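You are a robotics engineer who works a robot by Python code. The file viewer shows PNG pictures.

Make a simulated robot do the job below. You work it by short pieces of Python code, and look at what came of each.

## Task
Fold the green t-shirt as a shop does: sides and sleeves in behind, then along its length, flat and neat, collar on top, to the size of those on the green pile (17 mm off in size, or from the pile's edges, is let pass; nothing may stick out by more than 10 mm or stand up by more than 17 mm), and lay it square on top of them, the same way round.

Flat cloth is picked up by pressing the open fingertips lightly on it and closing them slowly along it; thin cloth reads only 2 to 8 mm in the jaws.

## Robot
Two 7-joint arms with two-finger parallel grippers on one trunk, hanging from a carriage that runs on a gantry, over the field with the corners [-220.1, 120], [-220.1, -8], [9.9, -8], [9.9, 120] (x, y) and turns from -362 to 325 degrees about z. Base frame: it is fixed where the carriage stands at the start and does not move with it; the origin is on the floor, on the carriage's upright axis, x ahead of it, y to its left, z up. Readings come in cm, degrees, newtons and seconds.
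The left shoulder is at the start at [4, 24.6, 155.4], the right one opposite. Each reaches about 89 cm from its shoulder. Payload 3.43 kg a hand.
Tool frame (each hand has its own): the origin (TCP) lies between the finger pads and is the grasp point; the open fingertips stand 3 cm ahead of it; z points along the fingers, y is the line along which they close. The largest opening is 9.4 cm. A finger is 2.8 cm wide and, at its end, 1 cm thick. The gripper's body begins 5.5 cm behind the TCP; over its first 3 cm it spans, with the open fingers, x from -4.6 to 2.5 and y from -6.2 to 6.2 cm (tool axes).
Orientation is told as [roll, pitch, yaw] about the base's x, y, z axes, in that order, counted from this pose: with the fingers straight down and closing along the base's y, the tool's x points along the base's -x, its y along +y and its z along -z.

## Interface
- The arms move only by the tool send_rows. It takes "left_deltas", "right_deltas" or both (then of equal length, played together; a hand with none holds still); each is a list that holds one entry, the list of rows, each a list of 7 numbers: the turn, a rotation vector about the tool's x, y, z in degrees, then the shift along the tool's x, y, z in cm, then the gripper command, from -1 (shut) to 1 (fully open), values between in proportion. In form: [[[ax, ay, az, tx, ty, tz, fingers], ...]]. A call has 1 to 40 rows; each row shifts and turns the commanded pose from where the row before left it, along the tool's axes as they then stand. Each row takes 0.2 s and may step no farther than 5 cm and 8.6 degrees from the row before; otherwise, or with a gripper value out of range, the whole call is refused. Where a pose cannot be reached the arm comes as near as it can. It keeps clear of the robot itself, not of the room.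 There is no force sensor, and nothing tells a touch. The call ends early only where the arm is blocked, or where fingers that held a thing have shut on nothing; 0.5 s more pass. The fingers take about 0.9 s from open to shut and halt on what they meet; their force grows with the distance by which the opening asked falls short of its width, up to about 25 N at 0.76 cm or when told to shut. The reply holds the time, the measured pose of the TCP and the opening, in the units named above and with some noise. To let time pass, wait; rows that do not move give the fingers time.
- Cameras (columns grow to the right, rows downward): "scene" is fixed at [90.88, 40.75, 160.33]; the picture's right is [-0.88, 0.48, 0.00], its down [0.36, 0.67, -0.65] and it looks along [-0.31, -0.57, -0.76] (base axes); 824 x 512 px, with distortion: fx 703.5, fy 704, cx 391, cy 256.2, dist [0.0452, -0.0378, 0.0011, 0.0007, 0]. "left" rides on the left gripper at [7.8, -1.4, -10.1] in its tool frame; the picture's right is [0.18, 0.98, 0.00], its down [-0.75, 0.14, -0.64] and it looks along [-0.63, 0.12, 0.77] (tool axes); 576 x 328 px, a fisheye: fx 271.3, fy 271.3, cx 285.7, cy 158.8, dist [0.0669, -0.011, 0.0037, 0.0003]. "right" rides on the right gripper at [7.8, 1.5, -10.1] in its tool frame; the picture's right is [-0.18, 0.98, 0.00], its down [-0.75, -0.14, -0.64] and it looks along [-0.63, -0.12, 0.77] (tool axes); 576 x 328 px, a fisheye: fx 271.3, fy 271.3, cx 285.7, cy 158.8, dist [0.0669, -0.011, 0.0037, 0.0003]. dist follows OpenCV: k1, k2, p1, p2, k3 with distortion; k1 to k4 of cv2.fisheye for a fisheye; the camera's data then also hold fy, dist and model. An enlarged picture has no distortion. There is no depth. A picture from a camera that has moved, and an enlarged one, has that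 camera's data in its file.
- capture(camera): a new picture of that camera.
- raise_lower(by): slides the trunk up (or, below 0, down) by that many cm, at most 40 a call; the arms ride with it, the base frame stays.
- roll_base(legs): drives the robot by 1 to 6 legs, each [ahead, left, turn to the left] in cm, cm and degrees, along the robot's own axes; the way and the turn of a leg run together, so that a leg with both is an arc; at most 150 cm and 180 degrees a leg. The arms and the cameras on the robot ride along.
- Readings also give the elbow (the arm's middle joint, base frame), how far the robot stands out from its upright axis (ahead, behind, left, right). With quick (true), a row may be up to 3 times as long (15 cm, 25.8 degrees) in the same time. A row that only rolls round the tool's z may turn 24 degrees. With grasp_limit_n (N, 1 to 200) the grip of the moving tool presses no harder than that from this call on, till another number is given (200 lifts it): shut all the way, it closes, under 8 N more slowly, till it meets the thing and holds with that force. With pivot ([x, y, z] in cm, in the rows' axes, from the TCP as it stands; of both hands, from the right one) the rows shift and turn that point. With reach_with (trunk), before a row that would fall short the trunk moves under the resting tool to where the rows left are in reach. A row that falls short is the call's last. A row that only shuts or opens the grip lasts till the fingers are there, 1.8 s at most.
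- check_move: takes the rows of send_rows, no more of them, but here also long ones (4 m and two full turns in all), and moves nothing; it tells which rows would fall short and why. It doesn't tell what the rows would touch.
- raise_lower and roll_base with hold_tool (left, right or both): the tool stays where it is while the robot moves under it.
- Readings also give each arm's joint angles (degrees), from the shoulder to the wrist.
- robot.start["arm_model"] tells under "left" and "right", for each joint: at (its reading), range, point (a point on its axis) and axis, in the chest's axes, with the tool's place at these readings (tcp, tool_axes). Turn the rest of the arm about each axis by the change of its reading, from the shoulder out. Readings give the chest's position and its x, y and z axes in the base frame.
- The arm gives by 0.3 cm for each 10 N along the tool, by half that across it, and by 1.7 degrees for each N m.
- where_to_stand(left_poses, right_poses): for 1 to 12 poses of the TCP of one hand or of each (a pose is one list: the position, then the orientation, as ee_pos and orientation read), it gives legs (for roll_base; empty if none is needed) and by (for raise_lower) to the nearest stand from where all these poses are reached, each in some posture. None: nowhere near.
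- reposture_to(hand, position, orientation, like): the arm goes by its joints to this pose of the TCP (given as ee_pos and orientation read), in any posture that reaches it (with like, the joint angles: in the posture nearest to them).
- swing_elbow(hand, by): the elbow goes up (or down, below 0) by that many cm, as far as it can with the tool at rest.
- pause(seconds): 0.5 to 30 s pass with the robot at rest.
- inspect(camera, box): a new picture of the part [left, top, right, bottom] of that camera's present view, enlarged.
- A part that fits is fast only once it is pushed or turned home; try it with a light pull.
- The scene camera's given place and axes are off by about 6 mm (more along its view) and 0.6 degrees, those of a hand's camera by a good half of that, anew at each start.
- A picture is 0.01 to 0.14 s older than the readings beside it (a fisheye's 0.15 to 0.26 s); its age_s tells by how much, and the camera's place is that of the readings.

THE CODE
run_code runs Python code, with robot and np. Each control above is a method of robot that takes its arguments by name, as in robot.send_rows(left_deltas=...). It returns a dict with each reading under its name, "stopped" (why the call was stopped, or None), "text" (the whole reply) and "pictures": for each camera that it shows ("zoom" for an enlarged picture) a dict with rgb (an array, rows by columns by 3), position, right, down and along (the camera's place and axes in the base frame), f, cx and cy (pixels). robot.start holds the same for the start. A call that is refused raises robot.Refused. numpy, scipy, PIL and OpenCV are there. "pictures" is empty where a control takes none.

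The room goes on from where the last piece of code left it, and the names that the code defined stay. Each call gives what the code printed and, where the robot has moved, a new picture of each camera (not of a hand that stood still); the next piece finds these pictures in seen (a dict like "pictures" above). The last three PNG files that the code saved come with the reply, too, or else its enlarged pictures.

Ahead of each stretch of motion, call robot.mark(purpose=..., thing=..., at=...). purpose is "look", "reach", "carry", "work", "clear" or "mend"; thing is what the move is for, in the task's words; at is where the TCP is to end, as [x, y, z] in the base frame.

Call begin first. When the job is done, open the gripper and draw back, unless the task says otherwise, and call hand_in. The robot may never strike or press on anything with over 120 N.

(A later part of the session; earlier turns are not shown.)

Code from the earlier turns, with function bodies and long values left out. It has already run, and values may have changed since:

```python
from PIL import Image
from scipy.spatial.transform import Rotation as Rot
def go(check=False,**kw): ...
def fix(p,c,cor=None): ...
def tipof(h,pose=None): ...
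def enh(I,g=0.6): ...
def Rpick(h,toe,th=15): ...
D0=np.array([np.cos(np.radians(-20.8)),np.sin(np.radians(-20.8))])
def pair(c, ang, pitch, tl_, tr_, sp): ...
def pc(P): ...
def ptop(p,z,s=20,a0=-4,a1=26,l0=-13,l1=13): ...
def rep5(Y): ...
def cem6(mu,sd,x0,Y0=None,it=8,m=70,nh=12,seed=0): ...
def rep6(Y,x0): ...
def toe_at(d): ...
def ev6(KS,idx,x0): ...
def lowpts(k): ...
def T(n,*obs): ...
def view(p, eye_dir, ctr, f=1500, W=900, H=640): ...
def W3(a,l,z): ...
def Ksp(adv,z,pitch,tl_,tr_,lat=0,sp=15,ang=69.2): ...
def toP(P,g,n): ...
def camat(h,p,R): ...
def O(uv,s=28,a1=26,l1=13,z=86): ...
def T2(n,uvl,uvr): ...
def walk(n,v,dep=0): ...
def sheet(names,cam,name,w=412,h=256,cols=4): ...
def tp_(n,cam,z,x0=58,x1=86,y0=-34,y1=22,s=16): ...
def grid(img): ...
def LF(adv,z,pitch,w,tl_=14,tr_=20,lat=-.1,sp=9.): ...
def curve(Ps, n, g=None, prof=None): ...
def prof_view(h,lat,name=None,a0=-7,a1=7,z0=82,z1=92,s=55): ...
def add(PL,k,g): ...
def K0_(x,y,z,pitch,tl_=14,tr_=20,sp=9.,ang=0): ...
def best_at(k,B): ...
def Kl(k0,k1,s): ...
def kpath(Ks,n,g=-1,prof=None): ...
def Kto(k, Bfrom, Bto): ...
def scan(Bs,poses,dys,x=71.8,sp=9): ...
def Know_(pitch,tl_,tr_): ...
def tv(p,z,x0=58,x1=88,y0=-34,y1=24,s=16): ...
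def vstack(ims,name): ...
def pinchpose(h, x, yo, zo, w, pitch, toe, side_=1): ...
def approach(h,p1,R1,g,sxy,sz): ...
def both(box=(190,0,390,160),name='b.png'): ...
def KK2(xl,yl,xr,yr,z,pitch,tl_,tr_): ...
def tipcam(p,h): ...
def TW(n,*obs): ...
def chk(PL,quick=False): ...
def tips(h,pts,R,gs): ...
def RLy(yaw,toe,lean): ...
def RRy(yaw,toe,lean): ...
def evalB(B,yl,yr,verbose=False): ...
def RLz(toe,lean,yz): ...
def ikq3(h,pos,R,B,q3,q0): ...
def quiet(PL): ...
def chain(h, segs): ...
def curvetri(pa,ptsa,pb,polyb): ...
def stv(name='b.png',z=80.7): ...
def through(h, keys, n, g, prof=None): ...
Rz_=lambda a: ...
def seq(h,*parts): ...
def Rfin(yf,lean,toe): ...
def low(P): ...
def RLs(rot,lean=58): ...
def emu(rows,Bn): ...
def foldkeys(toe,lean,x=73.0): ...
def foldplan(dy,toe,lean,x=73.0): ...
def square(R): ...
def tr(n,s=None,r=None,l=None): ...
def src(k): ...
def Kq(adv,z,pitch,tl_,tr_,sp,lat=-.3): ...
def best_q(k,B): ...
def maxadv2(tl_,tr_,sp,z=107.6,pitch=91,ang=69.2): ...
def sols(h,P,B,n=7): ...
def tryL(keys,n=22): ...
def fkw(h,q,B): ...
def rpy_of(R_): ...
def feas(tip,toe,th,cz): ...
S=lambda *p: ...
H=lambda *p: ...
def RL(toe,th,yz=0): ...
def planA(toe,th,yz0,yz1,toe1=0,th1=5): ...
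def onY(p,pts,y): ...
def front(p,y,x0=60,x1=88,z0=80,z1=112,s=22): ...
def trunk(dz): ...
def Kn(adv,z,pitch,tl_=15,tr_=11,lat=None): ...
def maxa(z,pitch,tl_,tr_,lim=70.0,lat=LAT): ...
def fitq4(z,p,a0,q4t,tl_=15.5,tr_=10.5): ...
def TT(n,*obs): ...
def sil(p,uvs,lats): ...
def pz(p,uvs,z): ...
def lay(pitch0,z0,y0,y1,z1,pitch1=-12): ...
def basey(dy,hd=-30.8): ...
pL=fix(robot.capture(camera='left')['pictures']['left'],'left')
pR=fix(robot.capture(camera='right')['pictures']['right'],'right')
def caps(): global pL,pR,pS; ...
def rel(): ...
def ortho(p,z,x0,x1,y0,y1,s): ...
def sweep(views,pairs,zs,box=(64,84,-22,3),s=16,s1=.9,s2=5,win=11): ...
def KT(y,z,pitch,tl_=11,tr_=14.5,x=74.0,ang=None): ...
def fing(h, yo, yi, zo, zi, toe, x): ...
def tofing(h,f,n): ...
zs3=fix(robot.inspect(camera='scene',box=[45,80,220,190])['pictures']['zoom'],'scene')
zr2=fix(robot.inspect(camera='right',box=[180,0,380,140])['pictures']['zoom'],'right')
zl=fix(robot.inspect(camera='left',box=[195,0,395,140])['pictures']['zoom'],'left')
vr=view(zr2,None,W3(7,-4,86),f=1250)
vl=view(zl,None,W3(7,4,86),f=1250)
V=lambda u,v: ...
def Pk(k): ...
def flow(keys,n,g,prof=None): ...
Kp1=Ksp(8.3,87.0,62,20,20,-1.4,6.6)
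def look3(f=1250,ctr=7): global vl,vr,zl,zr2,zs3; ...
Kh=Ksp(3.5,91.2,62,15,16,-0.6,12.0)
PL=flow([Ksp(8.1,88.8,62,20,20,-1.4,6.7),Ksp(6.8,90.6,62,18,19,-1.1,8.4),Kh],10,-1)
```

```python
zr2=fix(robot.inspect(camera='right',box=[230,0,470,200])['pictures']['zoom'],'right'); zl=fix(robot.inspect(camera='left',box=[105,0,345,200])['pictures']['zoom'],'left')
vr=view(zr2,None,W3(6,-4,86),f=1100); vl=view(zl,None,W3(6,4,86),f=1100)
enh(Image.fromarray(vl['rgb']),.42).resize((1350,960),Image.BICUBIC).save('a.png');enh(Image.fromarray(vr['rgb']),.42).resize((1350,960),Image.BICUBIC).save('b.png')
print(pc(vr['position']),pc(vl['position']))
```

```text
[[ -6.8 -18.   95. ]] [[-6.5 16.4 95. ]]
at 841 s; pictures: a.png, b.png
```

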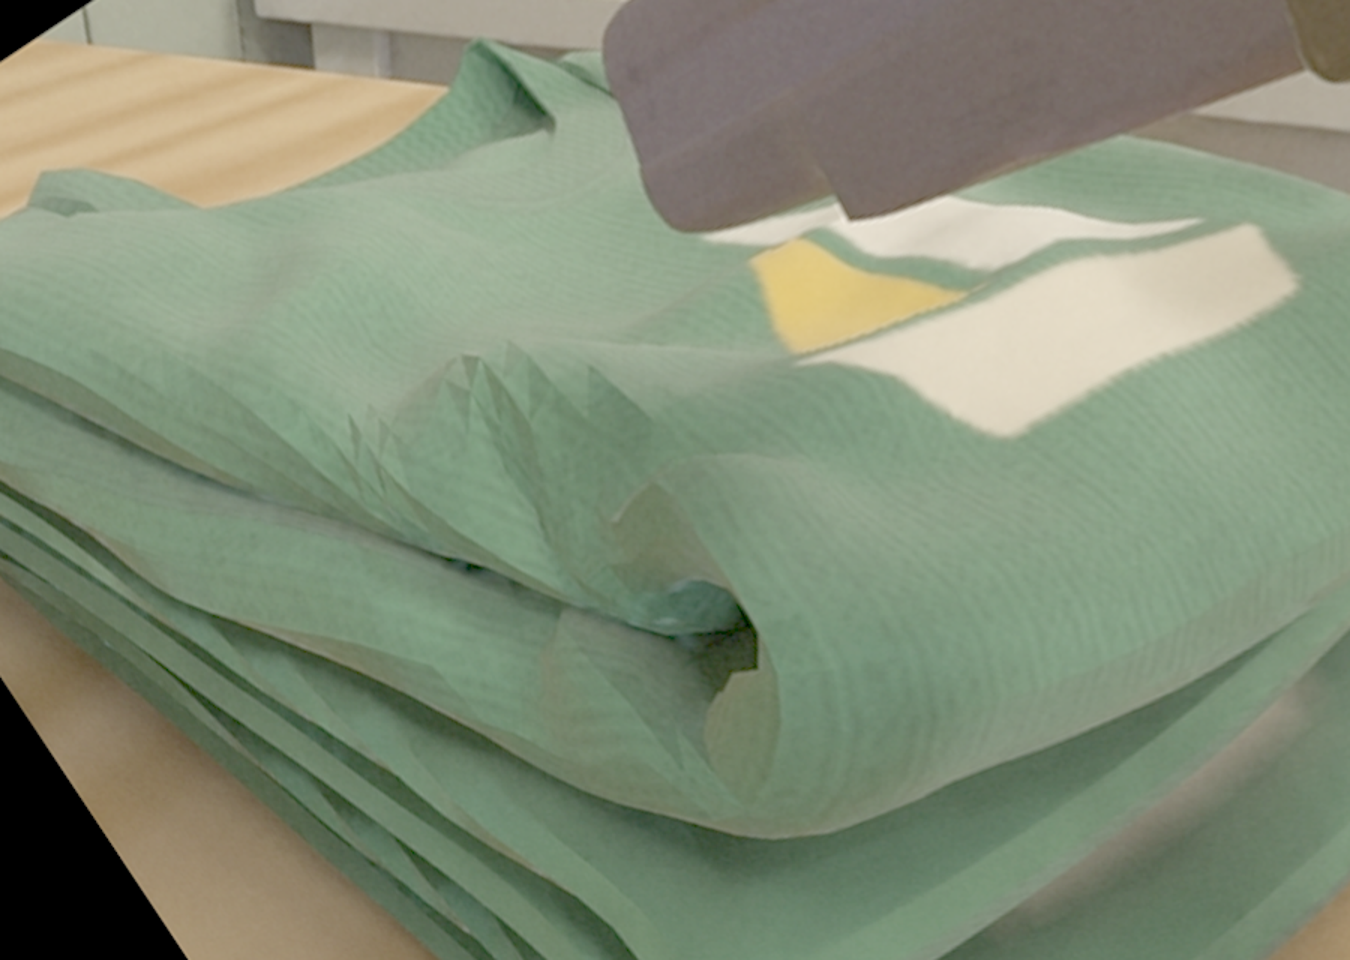

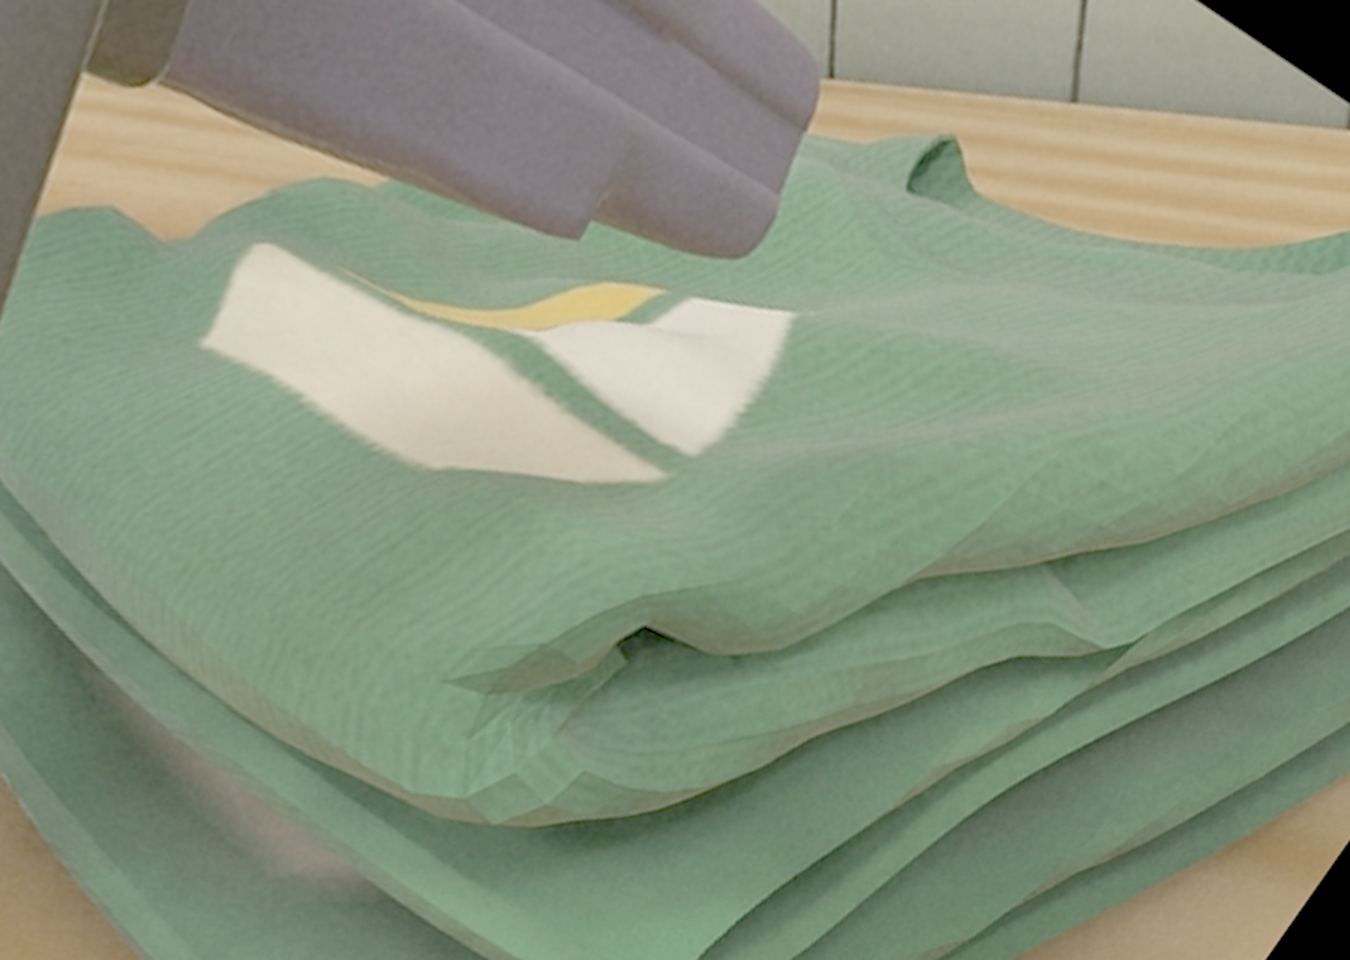

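```python
TT('hull top-left',(zs3,H(1170,457)),(vl,S(800,362)),(vr,S(262,243)))
TT('hull bot-left',(zs3,H(1302,428)),(vl,S(1010,436)),(vr,S(202,346)))
TT('hull top-right',(zs3,H(1240,140)),(vl,S(1256,226)),(vr,S(668,476)))
TT('white BR',(zs3,H(1205,153)),(vl,S(1205,219)),(vr,S(697,455)))
TT('yellow crest',(zs3,H(970,340)),(vl,S(800,240)),(vr,S(665,291)))
TT('white crest R',(zs3,H(960,250)),(vr,S(796,313)))
TT('corner L top',(zs3,H(1225,570)),(vl,S(657,485)))
TT('corner L top',(vl,S(740,455)),(vr,S(108,206)))
TT('spike',(zs3,H(1005,543)),(vl,S(470,357)))
TT('spike',(vl,S(515,341)),(vr,S(325,178)))
TT('spike',(zs3,H(1085,528)),(vl,S(590,365)))
TT('R corner',(vl,S(1120,137)),(zs3,H(1120,66)))
TT('R corner',(vr,S(645,600)),(zs3,H(1270,62)))
```

```text
hull top-left [ 4.6  3.5 87.7] [0.13, 0.13, 0.04]
hull bot-left [ 2.7  2.1 87. ] [0.12, 0.12, 0.03]
hull top-right [ 4.1 -5.9 87.3] [0.12, 0.11, 0.09]
white BR [ 4.7 -5.7 87.2] [0.13, 0.1, 0.08]
yellow crest [ 8.5 -1.  87.1] [0.11, 0.1, 0.04]
white crest R [ 8.9 -3.2 87.3] [0.06, 0.06]
corner L top [ 3.6  6.7 87.7] [0.09, 0.09]
corner L top [ 3.3  5.8 88. ] [0.05, 0.05]
spike [ 7.2  5.9 87.9] [0.09, 0.09]
spike [ 6.9  5.6 87.9] [0.06, 0.06]
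spike [ 6.   5.4 87.9] [0.09, 0.09]
R corner [ 6.2 -6.3 88.3] [0.38, 0.38]
R corner [ 3.1 -7.4 87.2] [0.59, 0.59]
at 841 s; pictures: none, as the robot has not moved
```

```python
def Pk2(al,ll,ar,lr,z,pitch,tl=12,tr=14):
    o={}
    for h,(a,l,t) in (('left',(al,ll,tl)),('right',(ar,lr,tr))):
        R=Rot.from_euler('z',69.2,degrees=True).as_matrix()@Rpick(h,t,-pitch); o[h]=(W3(a,l,z),R)
    return o
keys=[Pk2(5.8,5.6,5.0,-6.7,90.2,64),Pk2(6.7,5.7,5.7,-6.8,88.5,65),Pk2(6.7,5.7,5.7,-6.8,86.75,65)]
PL={h:through(h,[k[h] for k in keys],9,-1) for h in ('left','right')}
for h in PL:
    p,R,g=PL[h][-1]; PL[h]+=[(p,R,g)]*2
    for s in (0.4,1.2,2.2,3.2,3.9,4.2): PL[h].append((p+np.array([0,0,s])-np.r_[D0,0]*max(0,s-1.2)**2*0.4,R,g))
robot.mark(purpose='work',thing='green t-shirt (pat the corners of its fold flat)',at=[float(v) for v in PL['right'][8][0].round(1)])
if chk(PL): r=go(**PL)
zs3=fix(robot.inspect(camera='scene',box=[45,80,220,190])['pictures']['zoom'],'scene'); enh(Image.fromarray(zs3['rgb']),0.42).resize((1648,1022),Image.BICUBIC).save('c.png')
zr2=fix(robot.inspect(camera='right',box=[230,0,470,200])['pictures']['zoom'],'right'); zl=fix(robot.inspect(camera='left',box=[105,0,345,200])['pictures']['zoom'],'left')
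vr=view(zr2,None,W3(6,-4,86),f=1100); vl=view(zl,None,W3(6,4,86),f=1100)
enh(Image.fromarray(vl['rgb']),.42).resize((1350,960),Image.BICUBIC).save('a.png');enh(Image.fromarray(vr['rgb']),.42).resize((1350,960),Image.BICUBIC).save('b.png')
print(pc(vr['position']),pc(vl['position']))
```

```text
every row is in reach {'left': (1.6, 1.3), 'right': (1.6, 1.1)}
t 845.0 stopped None chest [9.9, -7.68, 109.93] base [9.61, -7.79, -31.3]
  left [77.96, -49.09, 92.12] [65.7, -5.0, -121.6] w 0.0 q [51.5, -10.3, -31.5, 58.2, 21.3, -47.9, -72.7]
  right [72.14, -61.71, 92.07] [-65.6, -5.9, 81.6] w 0.0 q [76.8, 29.0, -77.5, 62.9, -22.6, -11.6, -2.7]
  err left [ 0.   -0.05 -0.07]
  err right [ 0.02 -0.07 -0.11]
[[ -8.8 -17.8  94.3]] [[-7.7 16.  94.6]]
at 845 s; pictures: scene, right, left, c.png, a.png, b.png
```

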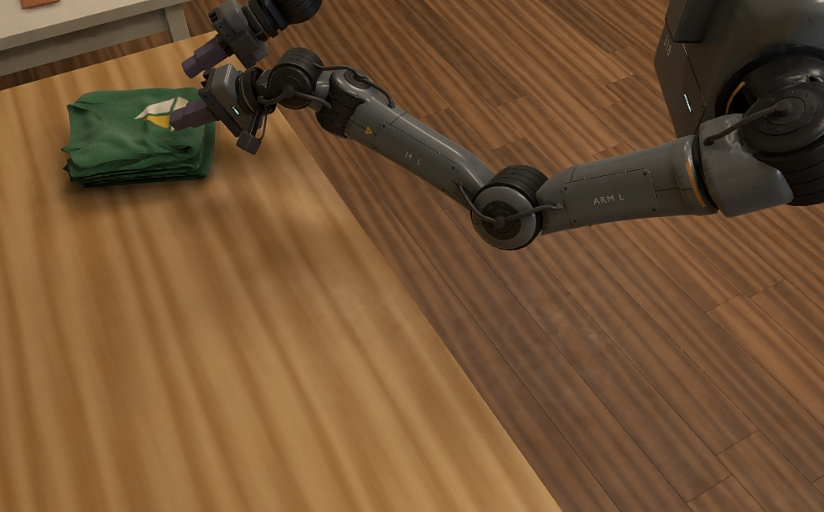

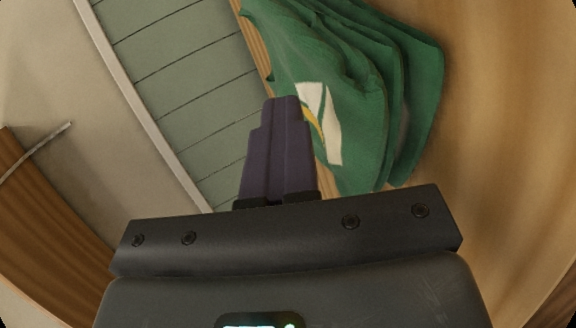

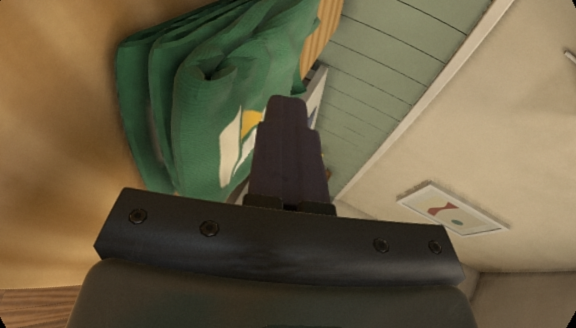

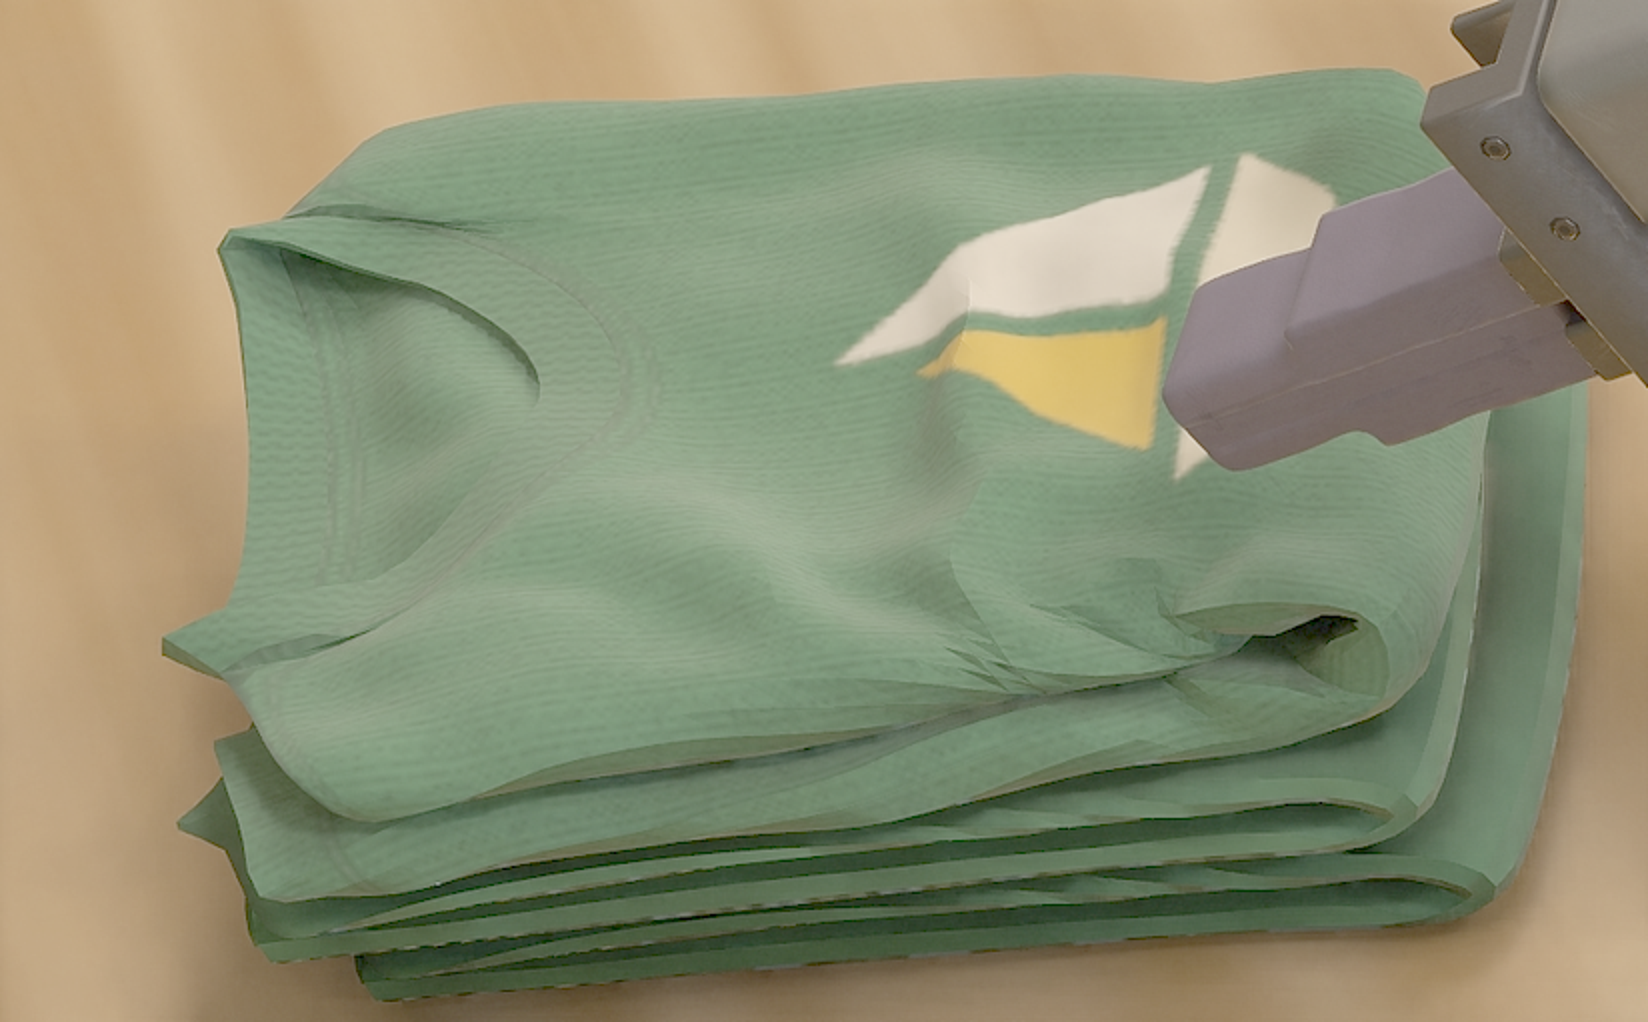

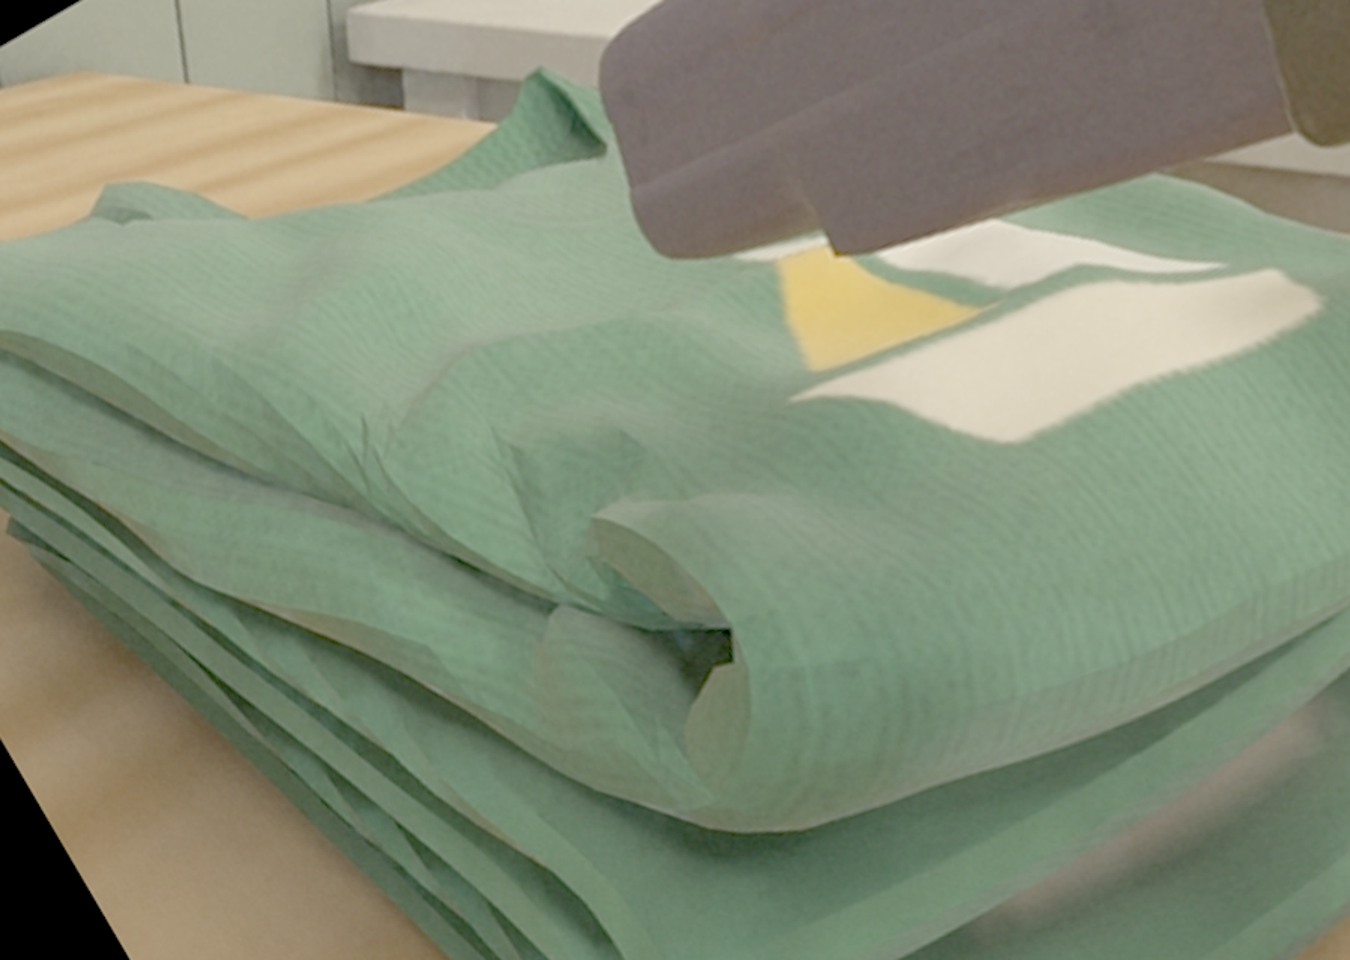

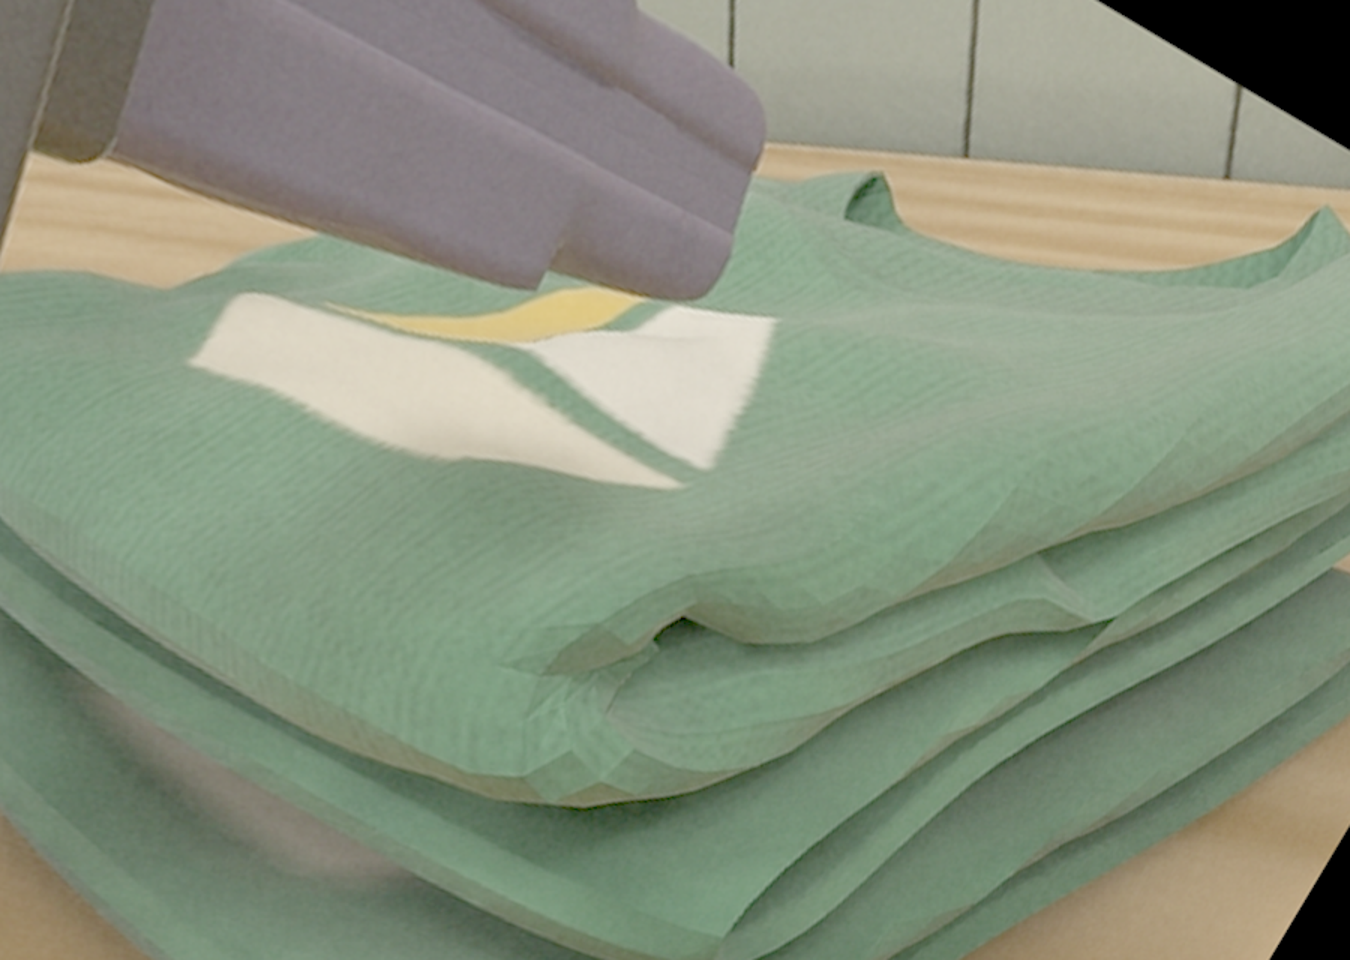

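```python
TT('hull top-left',(zs3,H(1176,478)),(vl,S(790,400)))
TT('hull crest',(vl,S(870,396)),(vr,S(245,293)))
TT('hull bot-left',(vl,S(1010,441)),(vr,S(190,363)))
TT('hull top-right',(zs3,H(1244,155)),(vl,S(1275,269)),(vr,S(688,486)))
TT('white BR',(zs3,H(1210,167)),(vl,S(1228,265)),(vr,S(712,468)))
TT('yellow crest',(zs3,H(966,330)),(vl,S(825,247)),(vr,S(648,297)))
TT('white crest R',(zs3,H(958,247)),(vr,S(778,319)))
TT('corner L top',(zs3,H(1178,615)),(vl,S(592,516)))
TT('corner L top',(vl,S(760,492)),(vr,S(70,270)))
TT('ridge L',(zs3,H(952,560)),(vl,S(490,343)))
TT('ridge L',(vr,S(310,238)),(vl,S(490,343)))
TT('neck R',(zs3,H(226,234)),(vl,S(541,67)),(vr,S(1326,206)))
TT('neck L',(zs3,H(164,640)),(vl,S(105,185)),(vr,S(880,172)))
TT('R corner',(vr,S(690,575)),(zs3,H(1300,70)))
TT('R edge',(vl,S(1150,176)),(zs3,H(1080,74)))
print('vl'); sil(vl,[S(300,210),S(400,197),S(1150,176),S(1340,238)],[5,3,0,-3,-6,-7,-8])
```

```text
hull top-left [ 4.7  3.5 87.2] [0.11, 0.11]
hull crest [ 4.   2.9 87.5] [0.11, 0.11]
hull bot-left [ 2.6  2.  87.1] [0.0, 0.0]
hull top-right [ 4.1 -5.9 87. ] [0.15, 0.12, 0.09]
white BR [ 4.7 -5.7 86.9] [0.16, 0.1, 0.11]
yellow crest [ 8.5 -1.  87.3] [0.12, 0.11, 0.08]
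white crest R [ 8.9 -3.2 87.4] [0.06, 0.06]
corner L top [ 4.6  6.4 86.7] [0.13, 0.13]
corner L top [ 2.8  5.7 87.6] [0.07, 0.07]
ridge L [ 8.4  5.1 87.2] [0.15, 0.15]
ridge L [ 7.3  5.7 87.6] [0.22, 0.22]
neck R [21.9 -5.8 87.2] [0.16, 0.16, 0.05]
neck L [21.8  4.3 86.5] [0.13, 0.13, 0.06]
R corner [ 2.8 -7.5 87.1] [0.32, 0.32]
R edge [ 7.  -7.3 87.7] [0.16, 0.16]
vl
  lat 5 [(12.9, 88.1), (10.2, 88.8), (-0.7, 91.3), (-2.3, 91.1)]
  lat 3 [(16.7, 86.9), (13.5, 87.8), (0.6, 90.7), (-1.3, 90.5)]
  lat 0 [(22.3, 85.1), (18.4, 86.2), (2.5, 89.8), (0.2, 89.6)]
  lat -3 [(27.9, 83.3), (23.3, 84.6), (4.4, 88.9), (1.6, 88.6)]
  lat -6 [(33.5, 81.6), (28.2, 83.1), (6.3, 88.0), (3.1, 87.7)]
  lat -7 [(35.4, 81.0), (29.8, 82.5), (6.9, 87.7), (3.6, 87.4)]
  lat -8 [(37.3, 80.4), (31.4, 82.0), (7.6, 87.4), (4.1, 87.1)]
at 845 s; pictures: none, as the robot has not moved
```

```python
Kl=Ksp(-0.5,99,45,-3,-2,-0.6,16)
PL=flow([Ksp(1.0,94.0,57,6,7,-0.6,14),Kl],10,1)
robot.mark(purpose='clear',thing='green t-shirt',at=[float(v) for v in PL['right'][-1][0].round(1)])
if chk(PL): r=go(**PL)
caps()
zs3=fix(robot.inspect(camera='scene',box=[45,80,220,190])['pictures']['zoom'],'scene'); enh(Image.fromarray(zs3['rgb']),0.42).resize((1648,1022),Image.BICUBIC).save('c.png')
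Image.fromarray(np.hstack([np.array(ptop(pL,86.3,s=26)),np.array(ptop(pR,86.3,s=26))])).save('a.png')
print(pc(pL['position']),pc(pR['position']))
```

```text
every row is in reach {'left': (1.2, 3.2), 'right': (1.2, 3.4)}
t 847.3 stopped None chest [9.9, -7.69, 109.93] base [9.6, -7.8, -31.3]
  left [75.43, -47.06, 101.05] [45.4, 1.9, -108.7] w 9.39 q [70.3, -14.5, -36.5, 48.3, 30.3, -82.8, -73.9]
  right [69.79, -61.84, 101.08] [-45.0, 1.4, 67.5] w 9.36 q [93.8, 18.1, -74.1, 50.5, -61.6, -24.2, 11.6]
  err left [ 0.01  0.04 -0.07]
  err right [-0.04 -0.03 -0.04]
[[-11.   14.5 107.7]] [[-11.5 -16.1 107.8]]
at 847 s; pictures: scene, right, left, c.png, a.png
```

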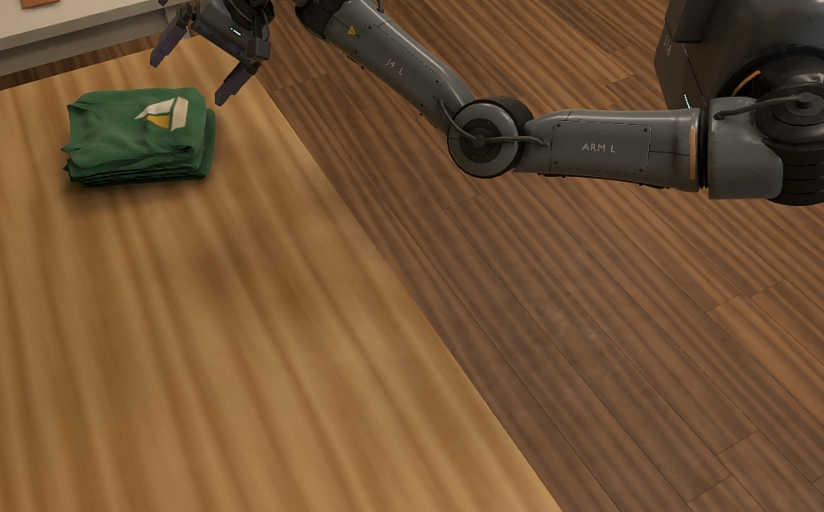

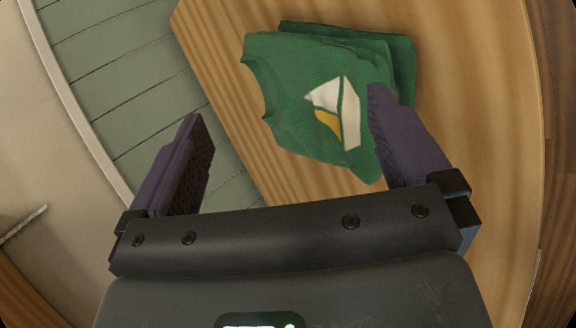

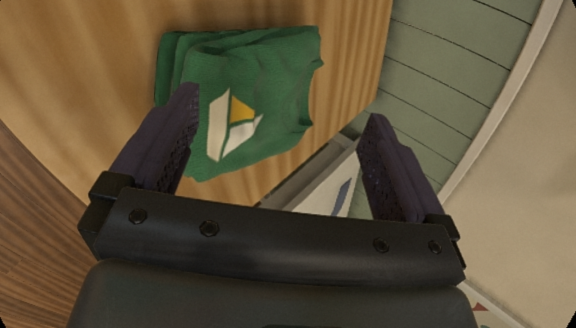

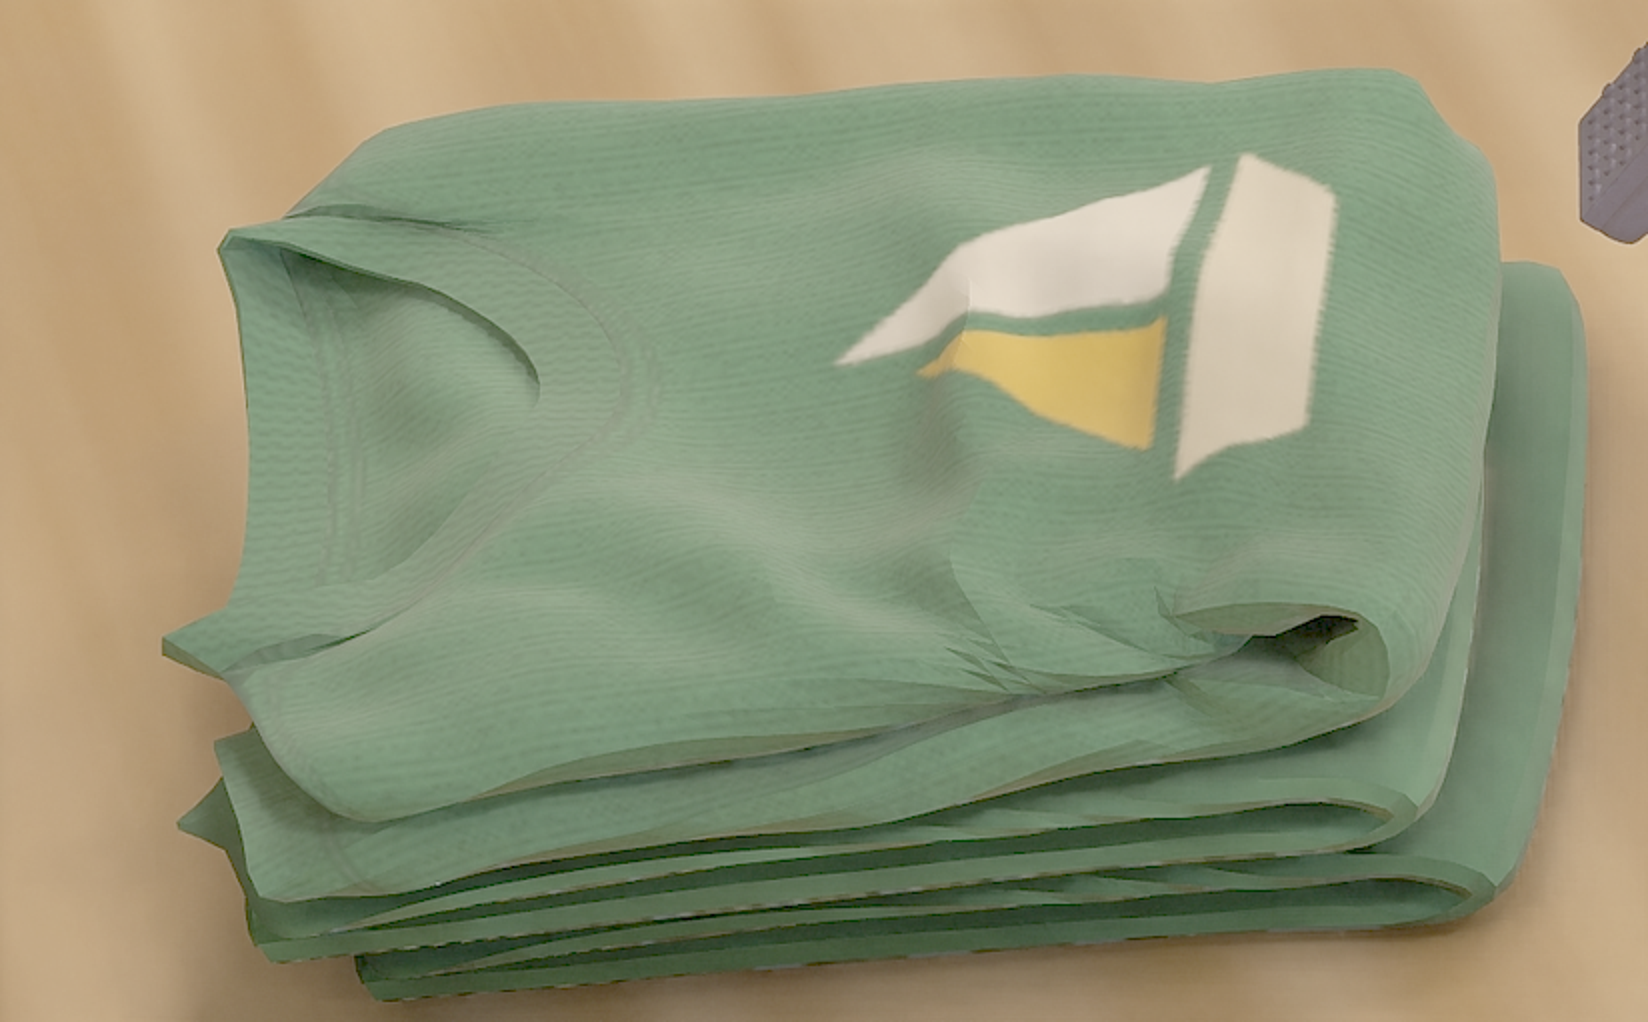

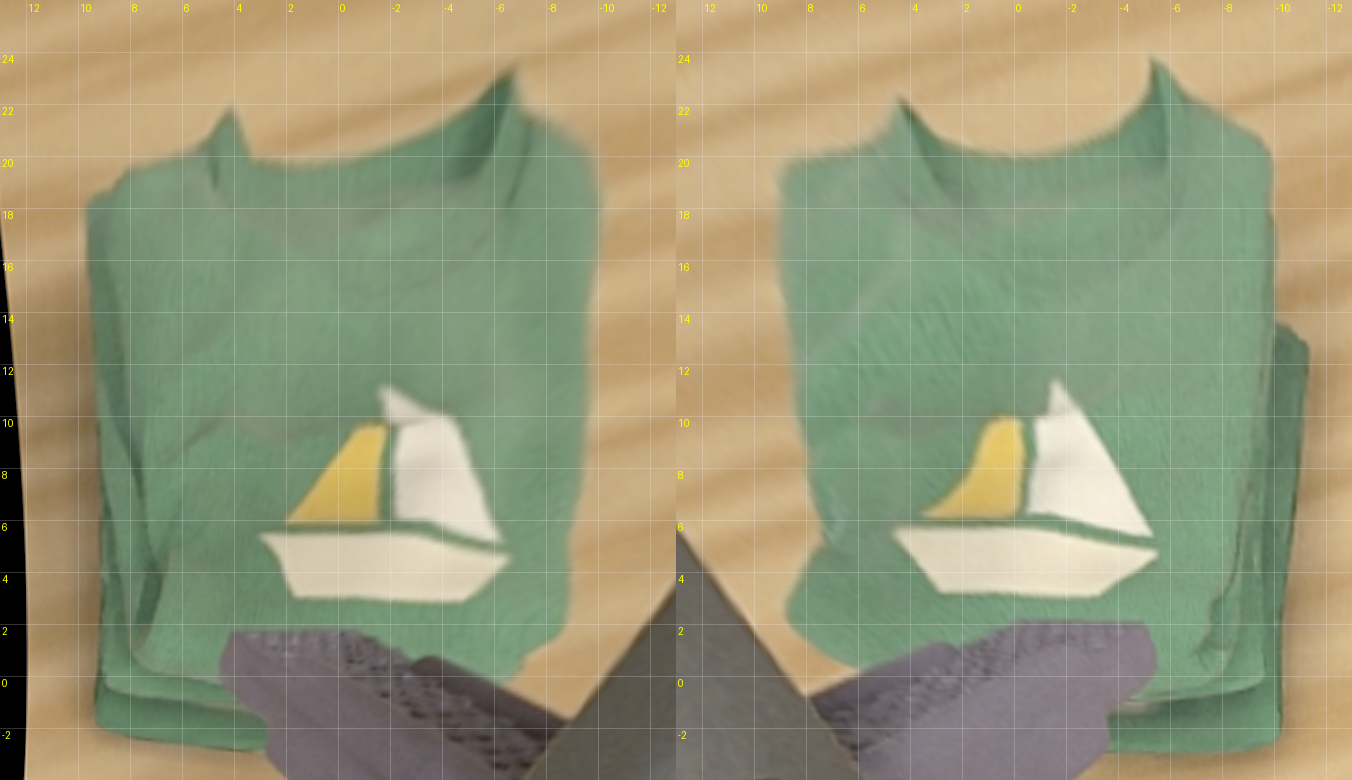

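```python
zl=fix(robot.inspect(camera='left',box=[145,10,335,190])['pictures']['zoom'],'left'); zr2=fix(robot.inspect(camera='right',box=[230,10,425,190])['pictures']['zoom'],'right')
vl=view(zl,None,W3(10,0,85),f=1250,W=900,H=640); vr=view(zr2,None,W3(10,0,85),f=1250,W=900,H=640)
enh(Image.fromarray(vl['rgb']),.42).resize((1350,960),Image.BICUBIC).save('a.png');enh(Image.fromarray(vr['rgb']),.42).resize((1350,960),Image.BICUBIC).save('b.png')
```

```text
at 847 s; pictures: a.png, b.png
```

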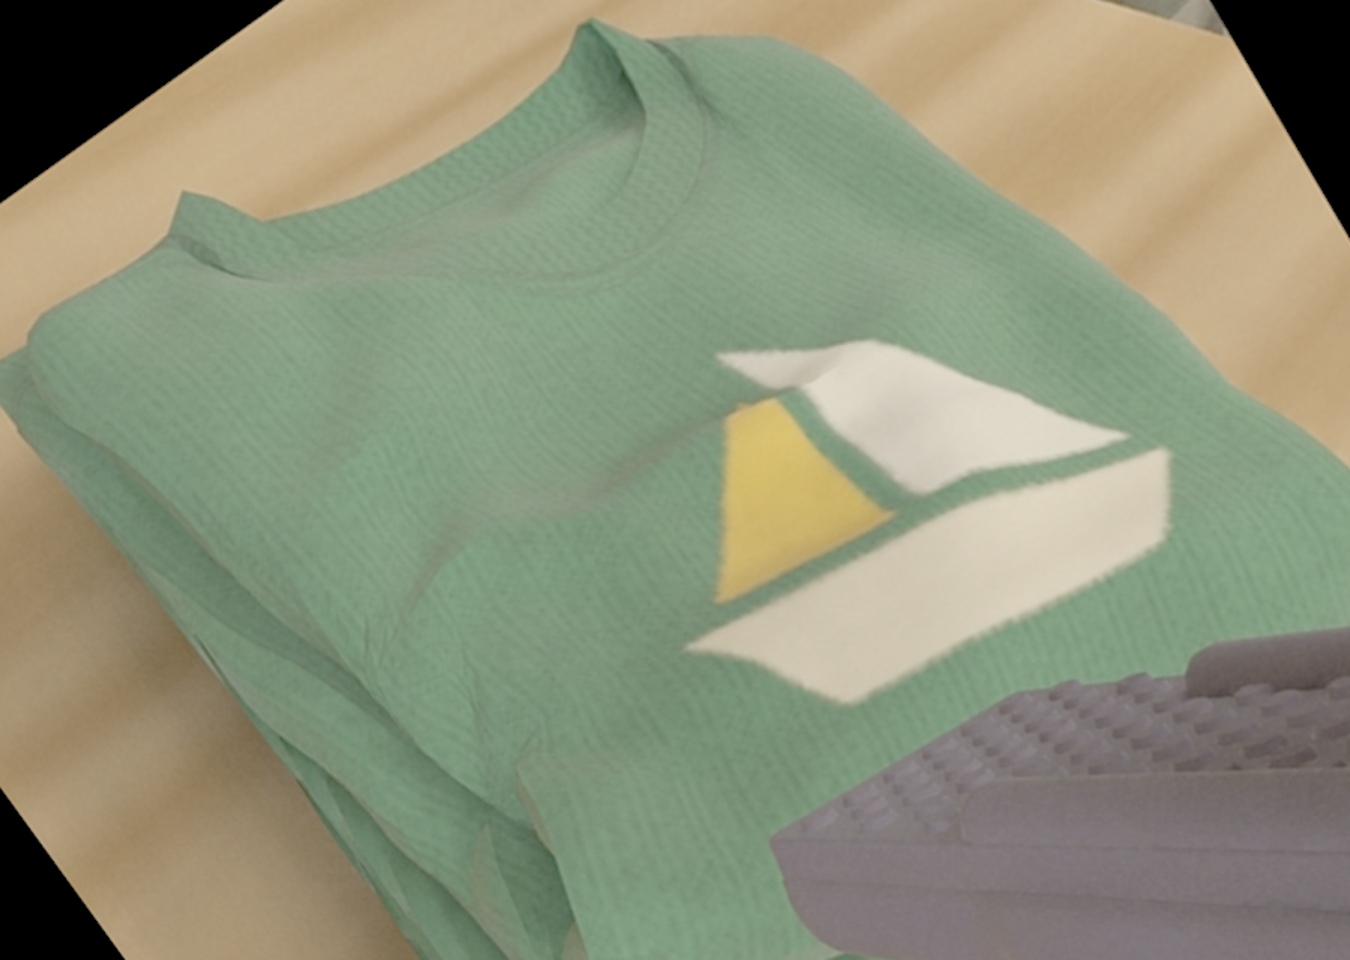

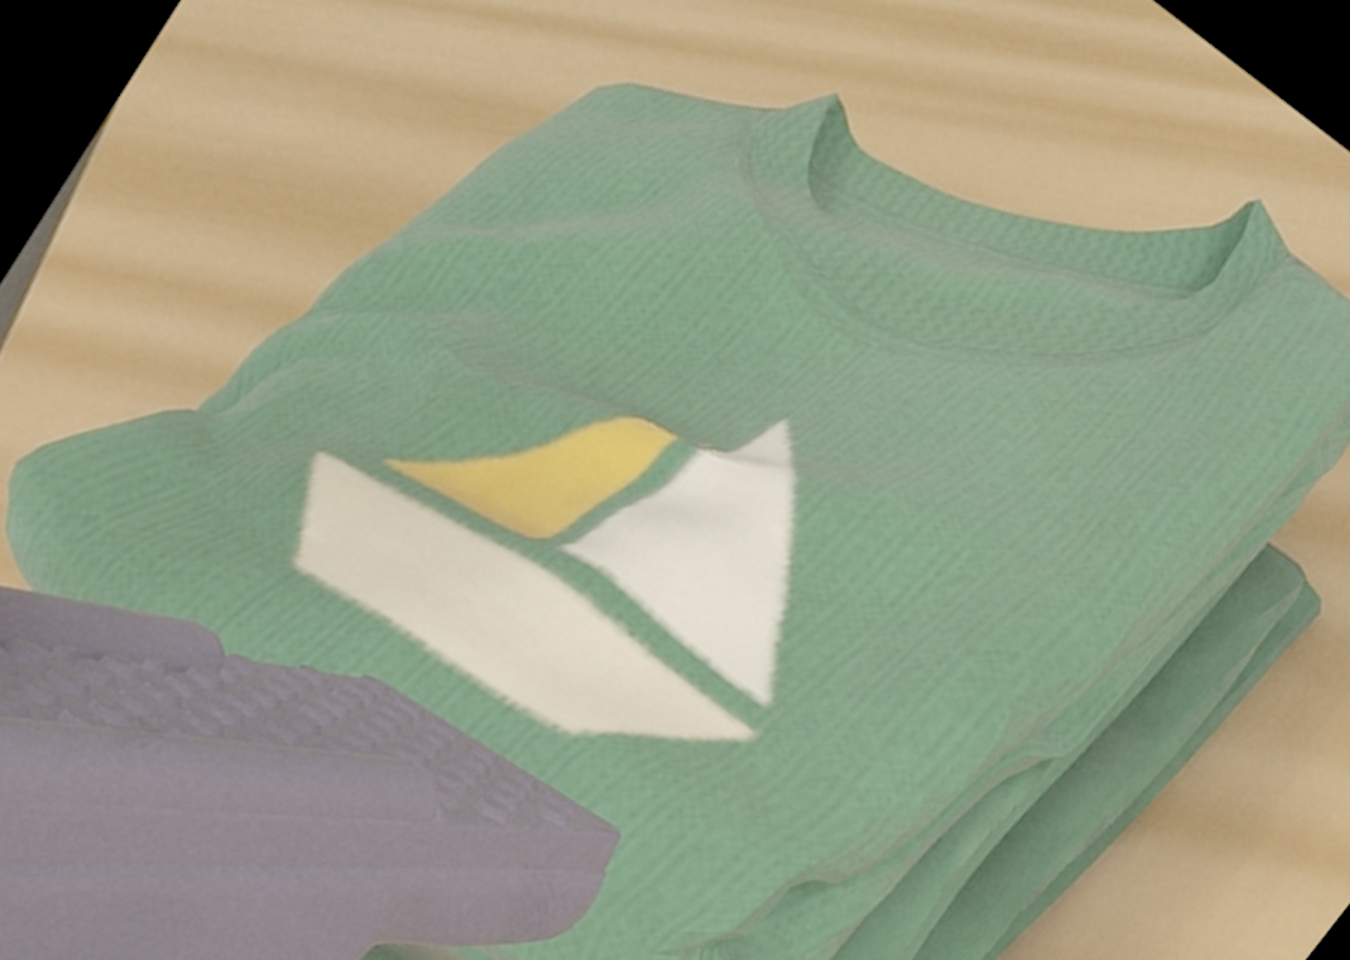

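```python
vl=view(zl,None,W3(10,1,85),f=1000,W=900,H=640); vr=view(zr2,None,W3(10,-2,85),f=1000,W=900,H=640)
enh(Image.fromarray(vl['rgb']),.42).resize((1350,960),Image.BICUBIC).save('a.png');enh(Image.fromarray(vr['rgb']),.42).resize((1350,960),Image.BICUBIC).save('b.png')
z4=fix(robot.inspect(camera='scene',box=[52,135,112,190])['pictures']['zoom'],'scene'); print(z4['rgb'].shape); enh(Image.fromarray(z4['rgb']),0.42).resize((z4['rgb'].shape[1]*2,z4['rgb'].shape[0]*2),Image.BICUBIC).save('c.png')
```

```text
(511, 824, 3)
at 847 s; pictures: a.png, b.png, c.png
```

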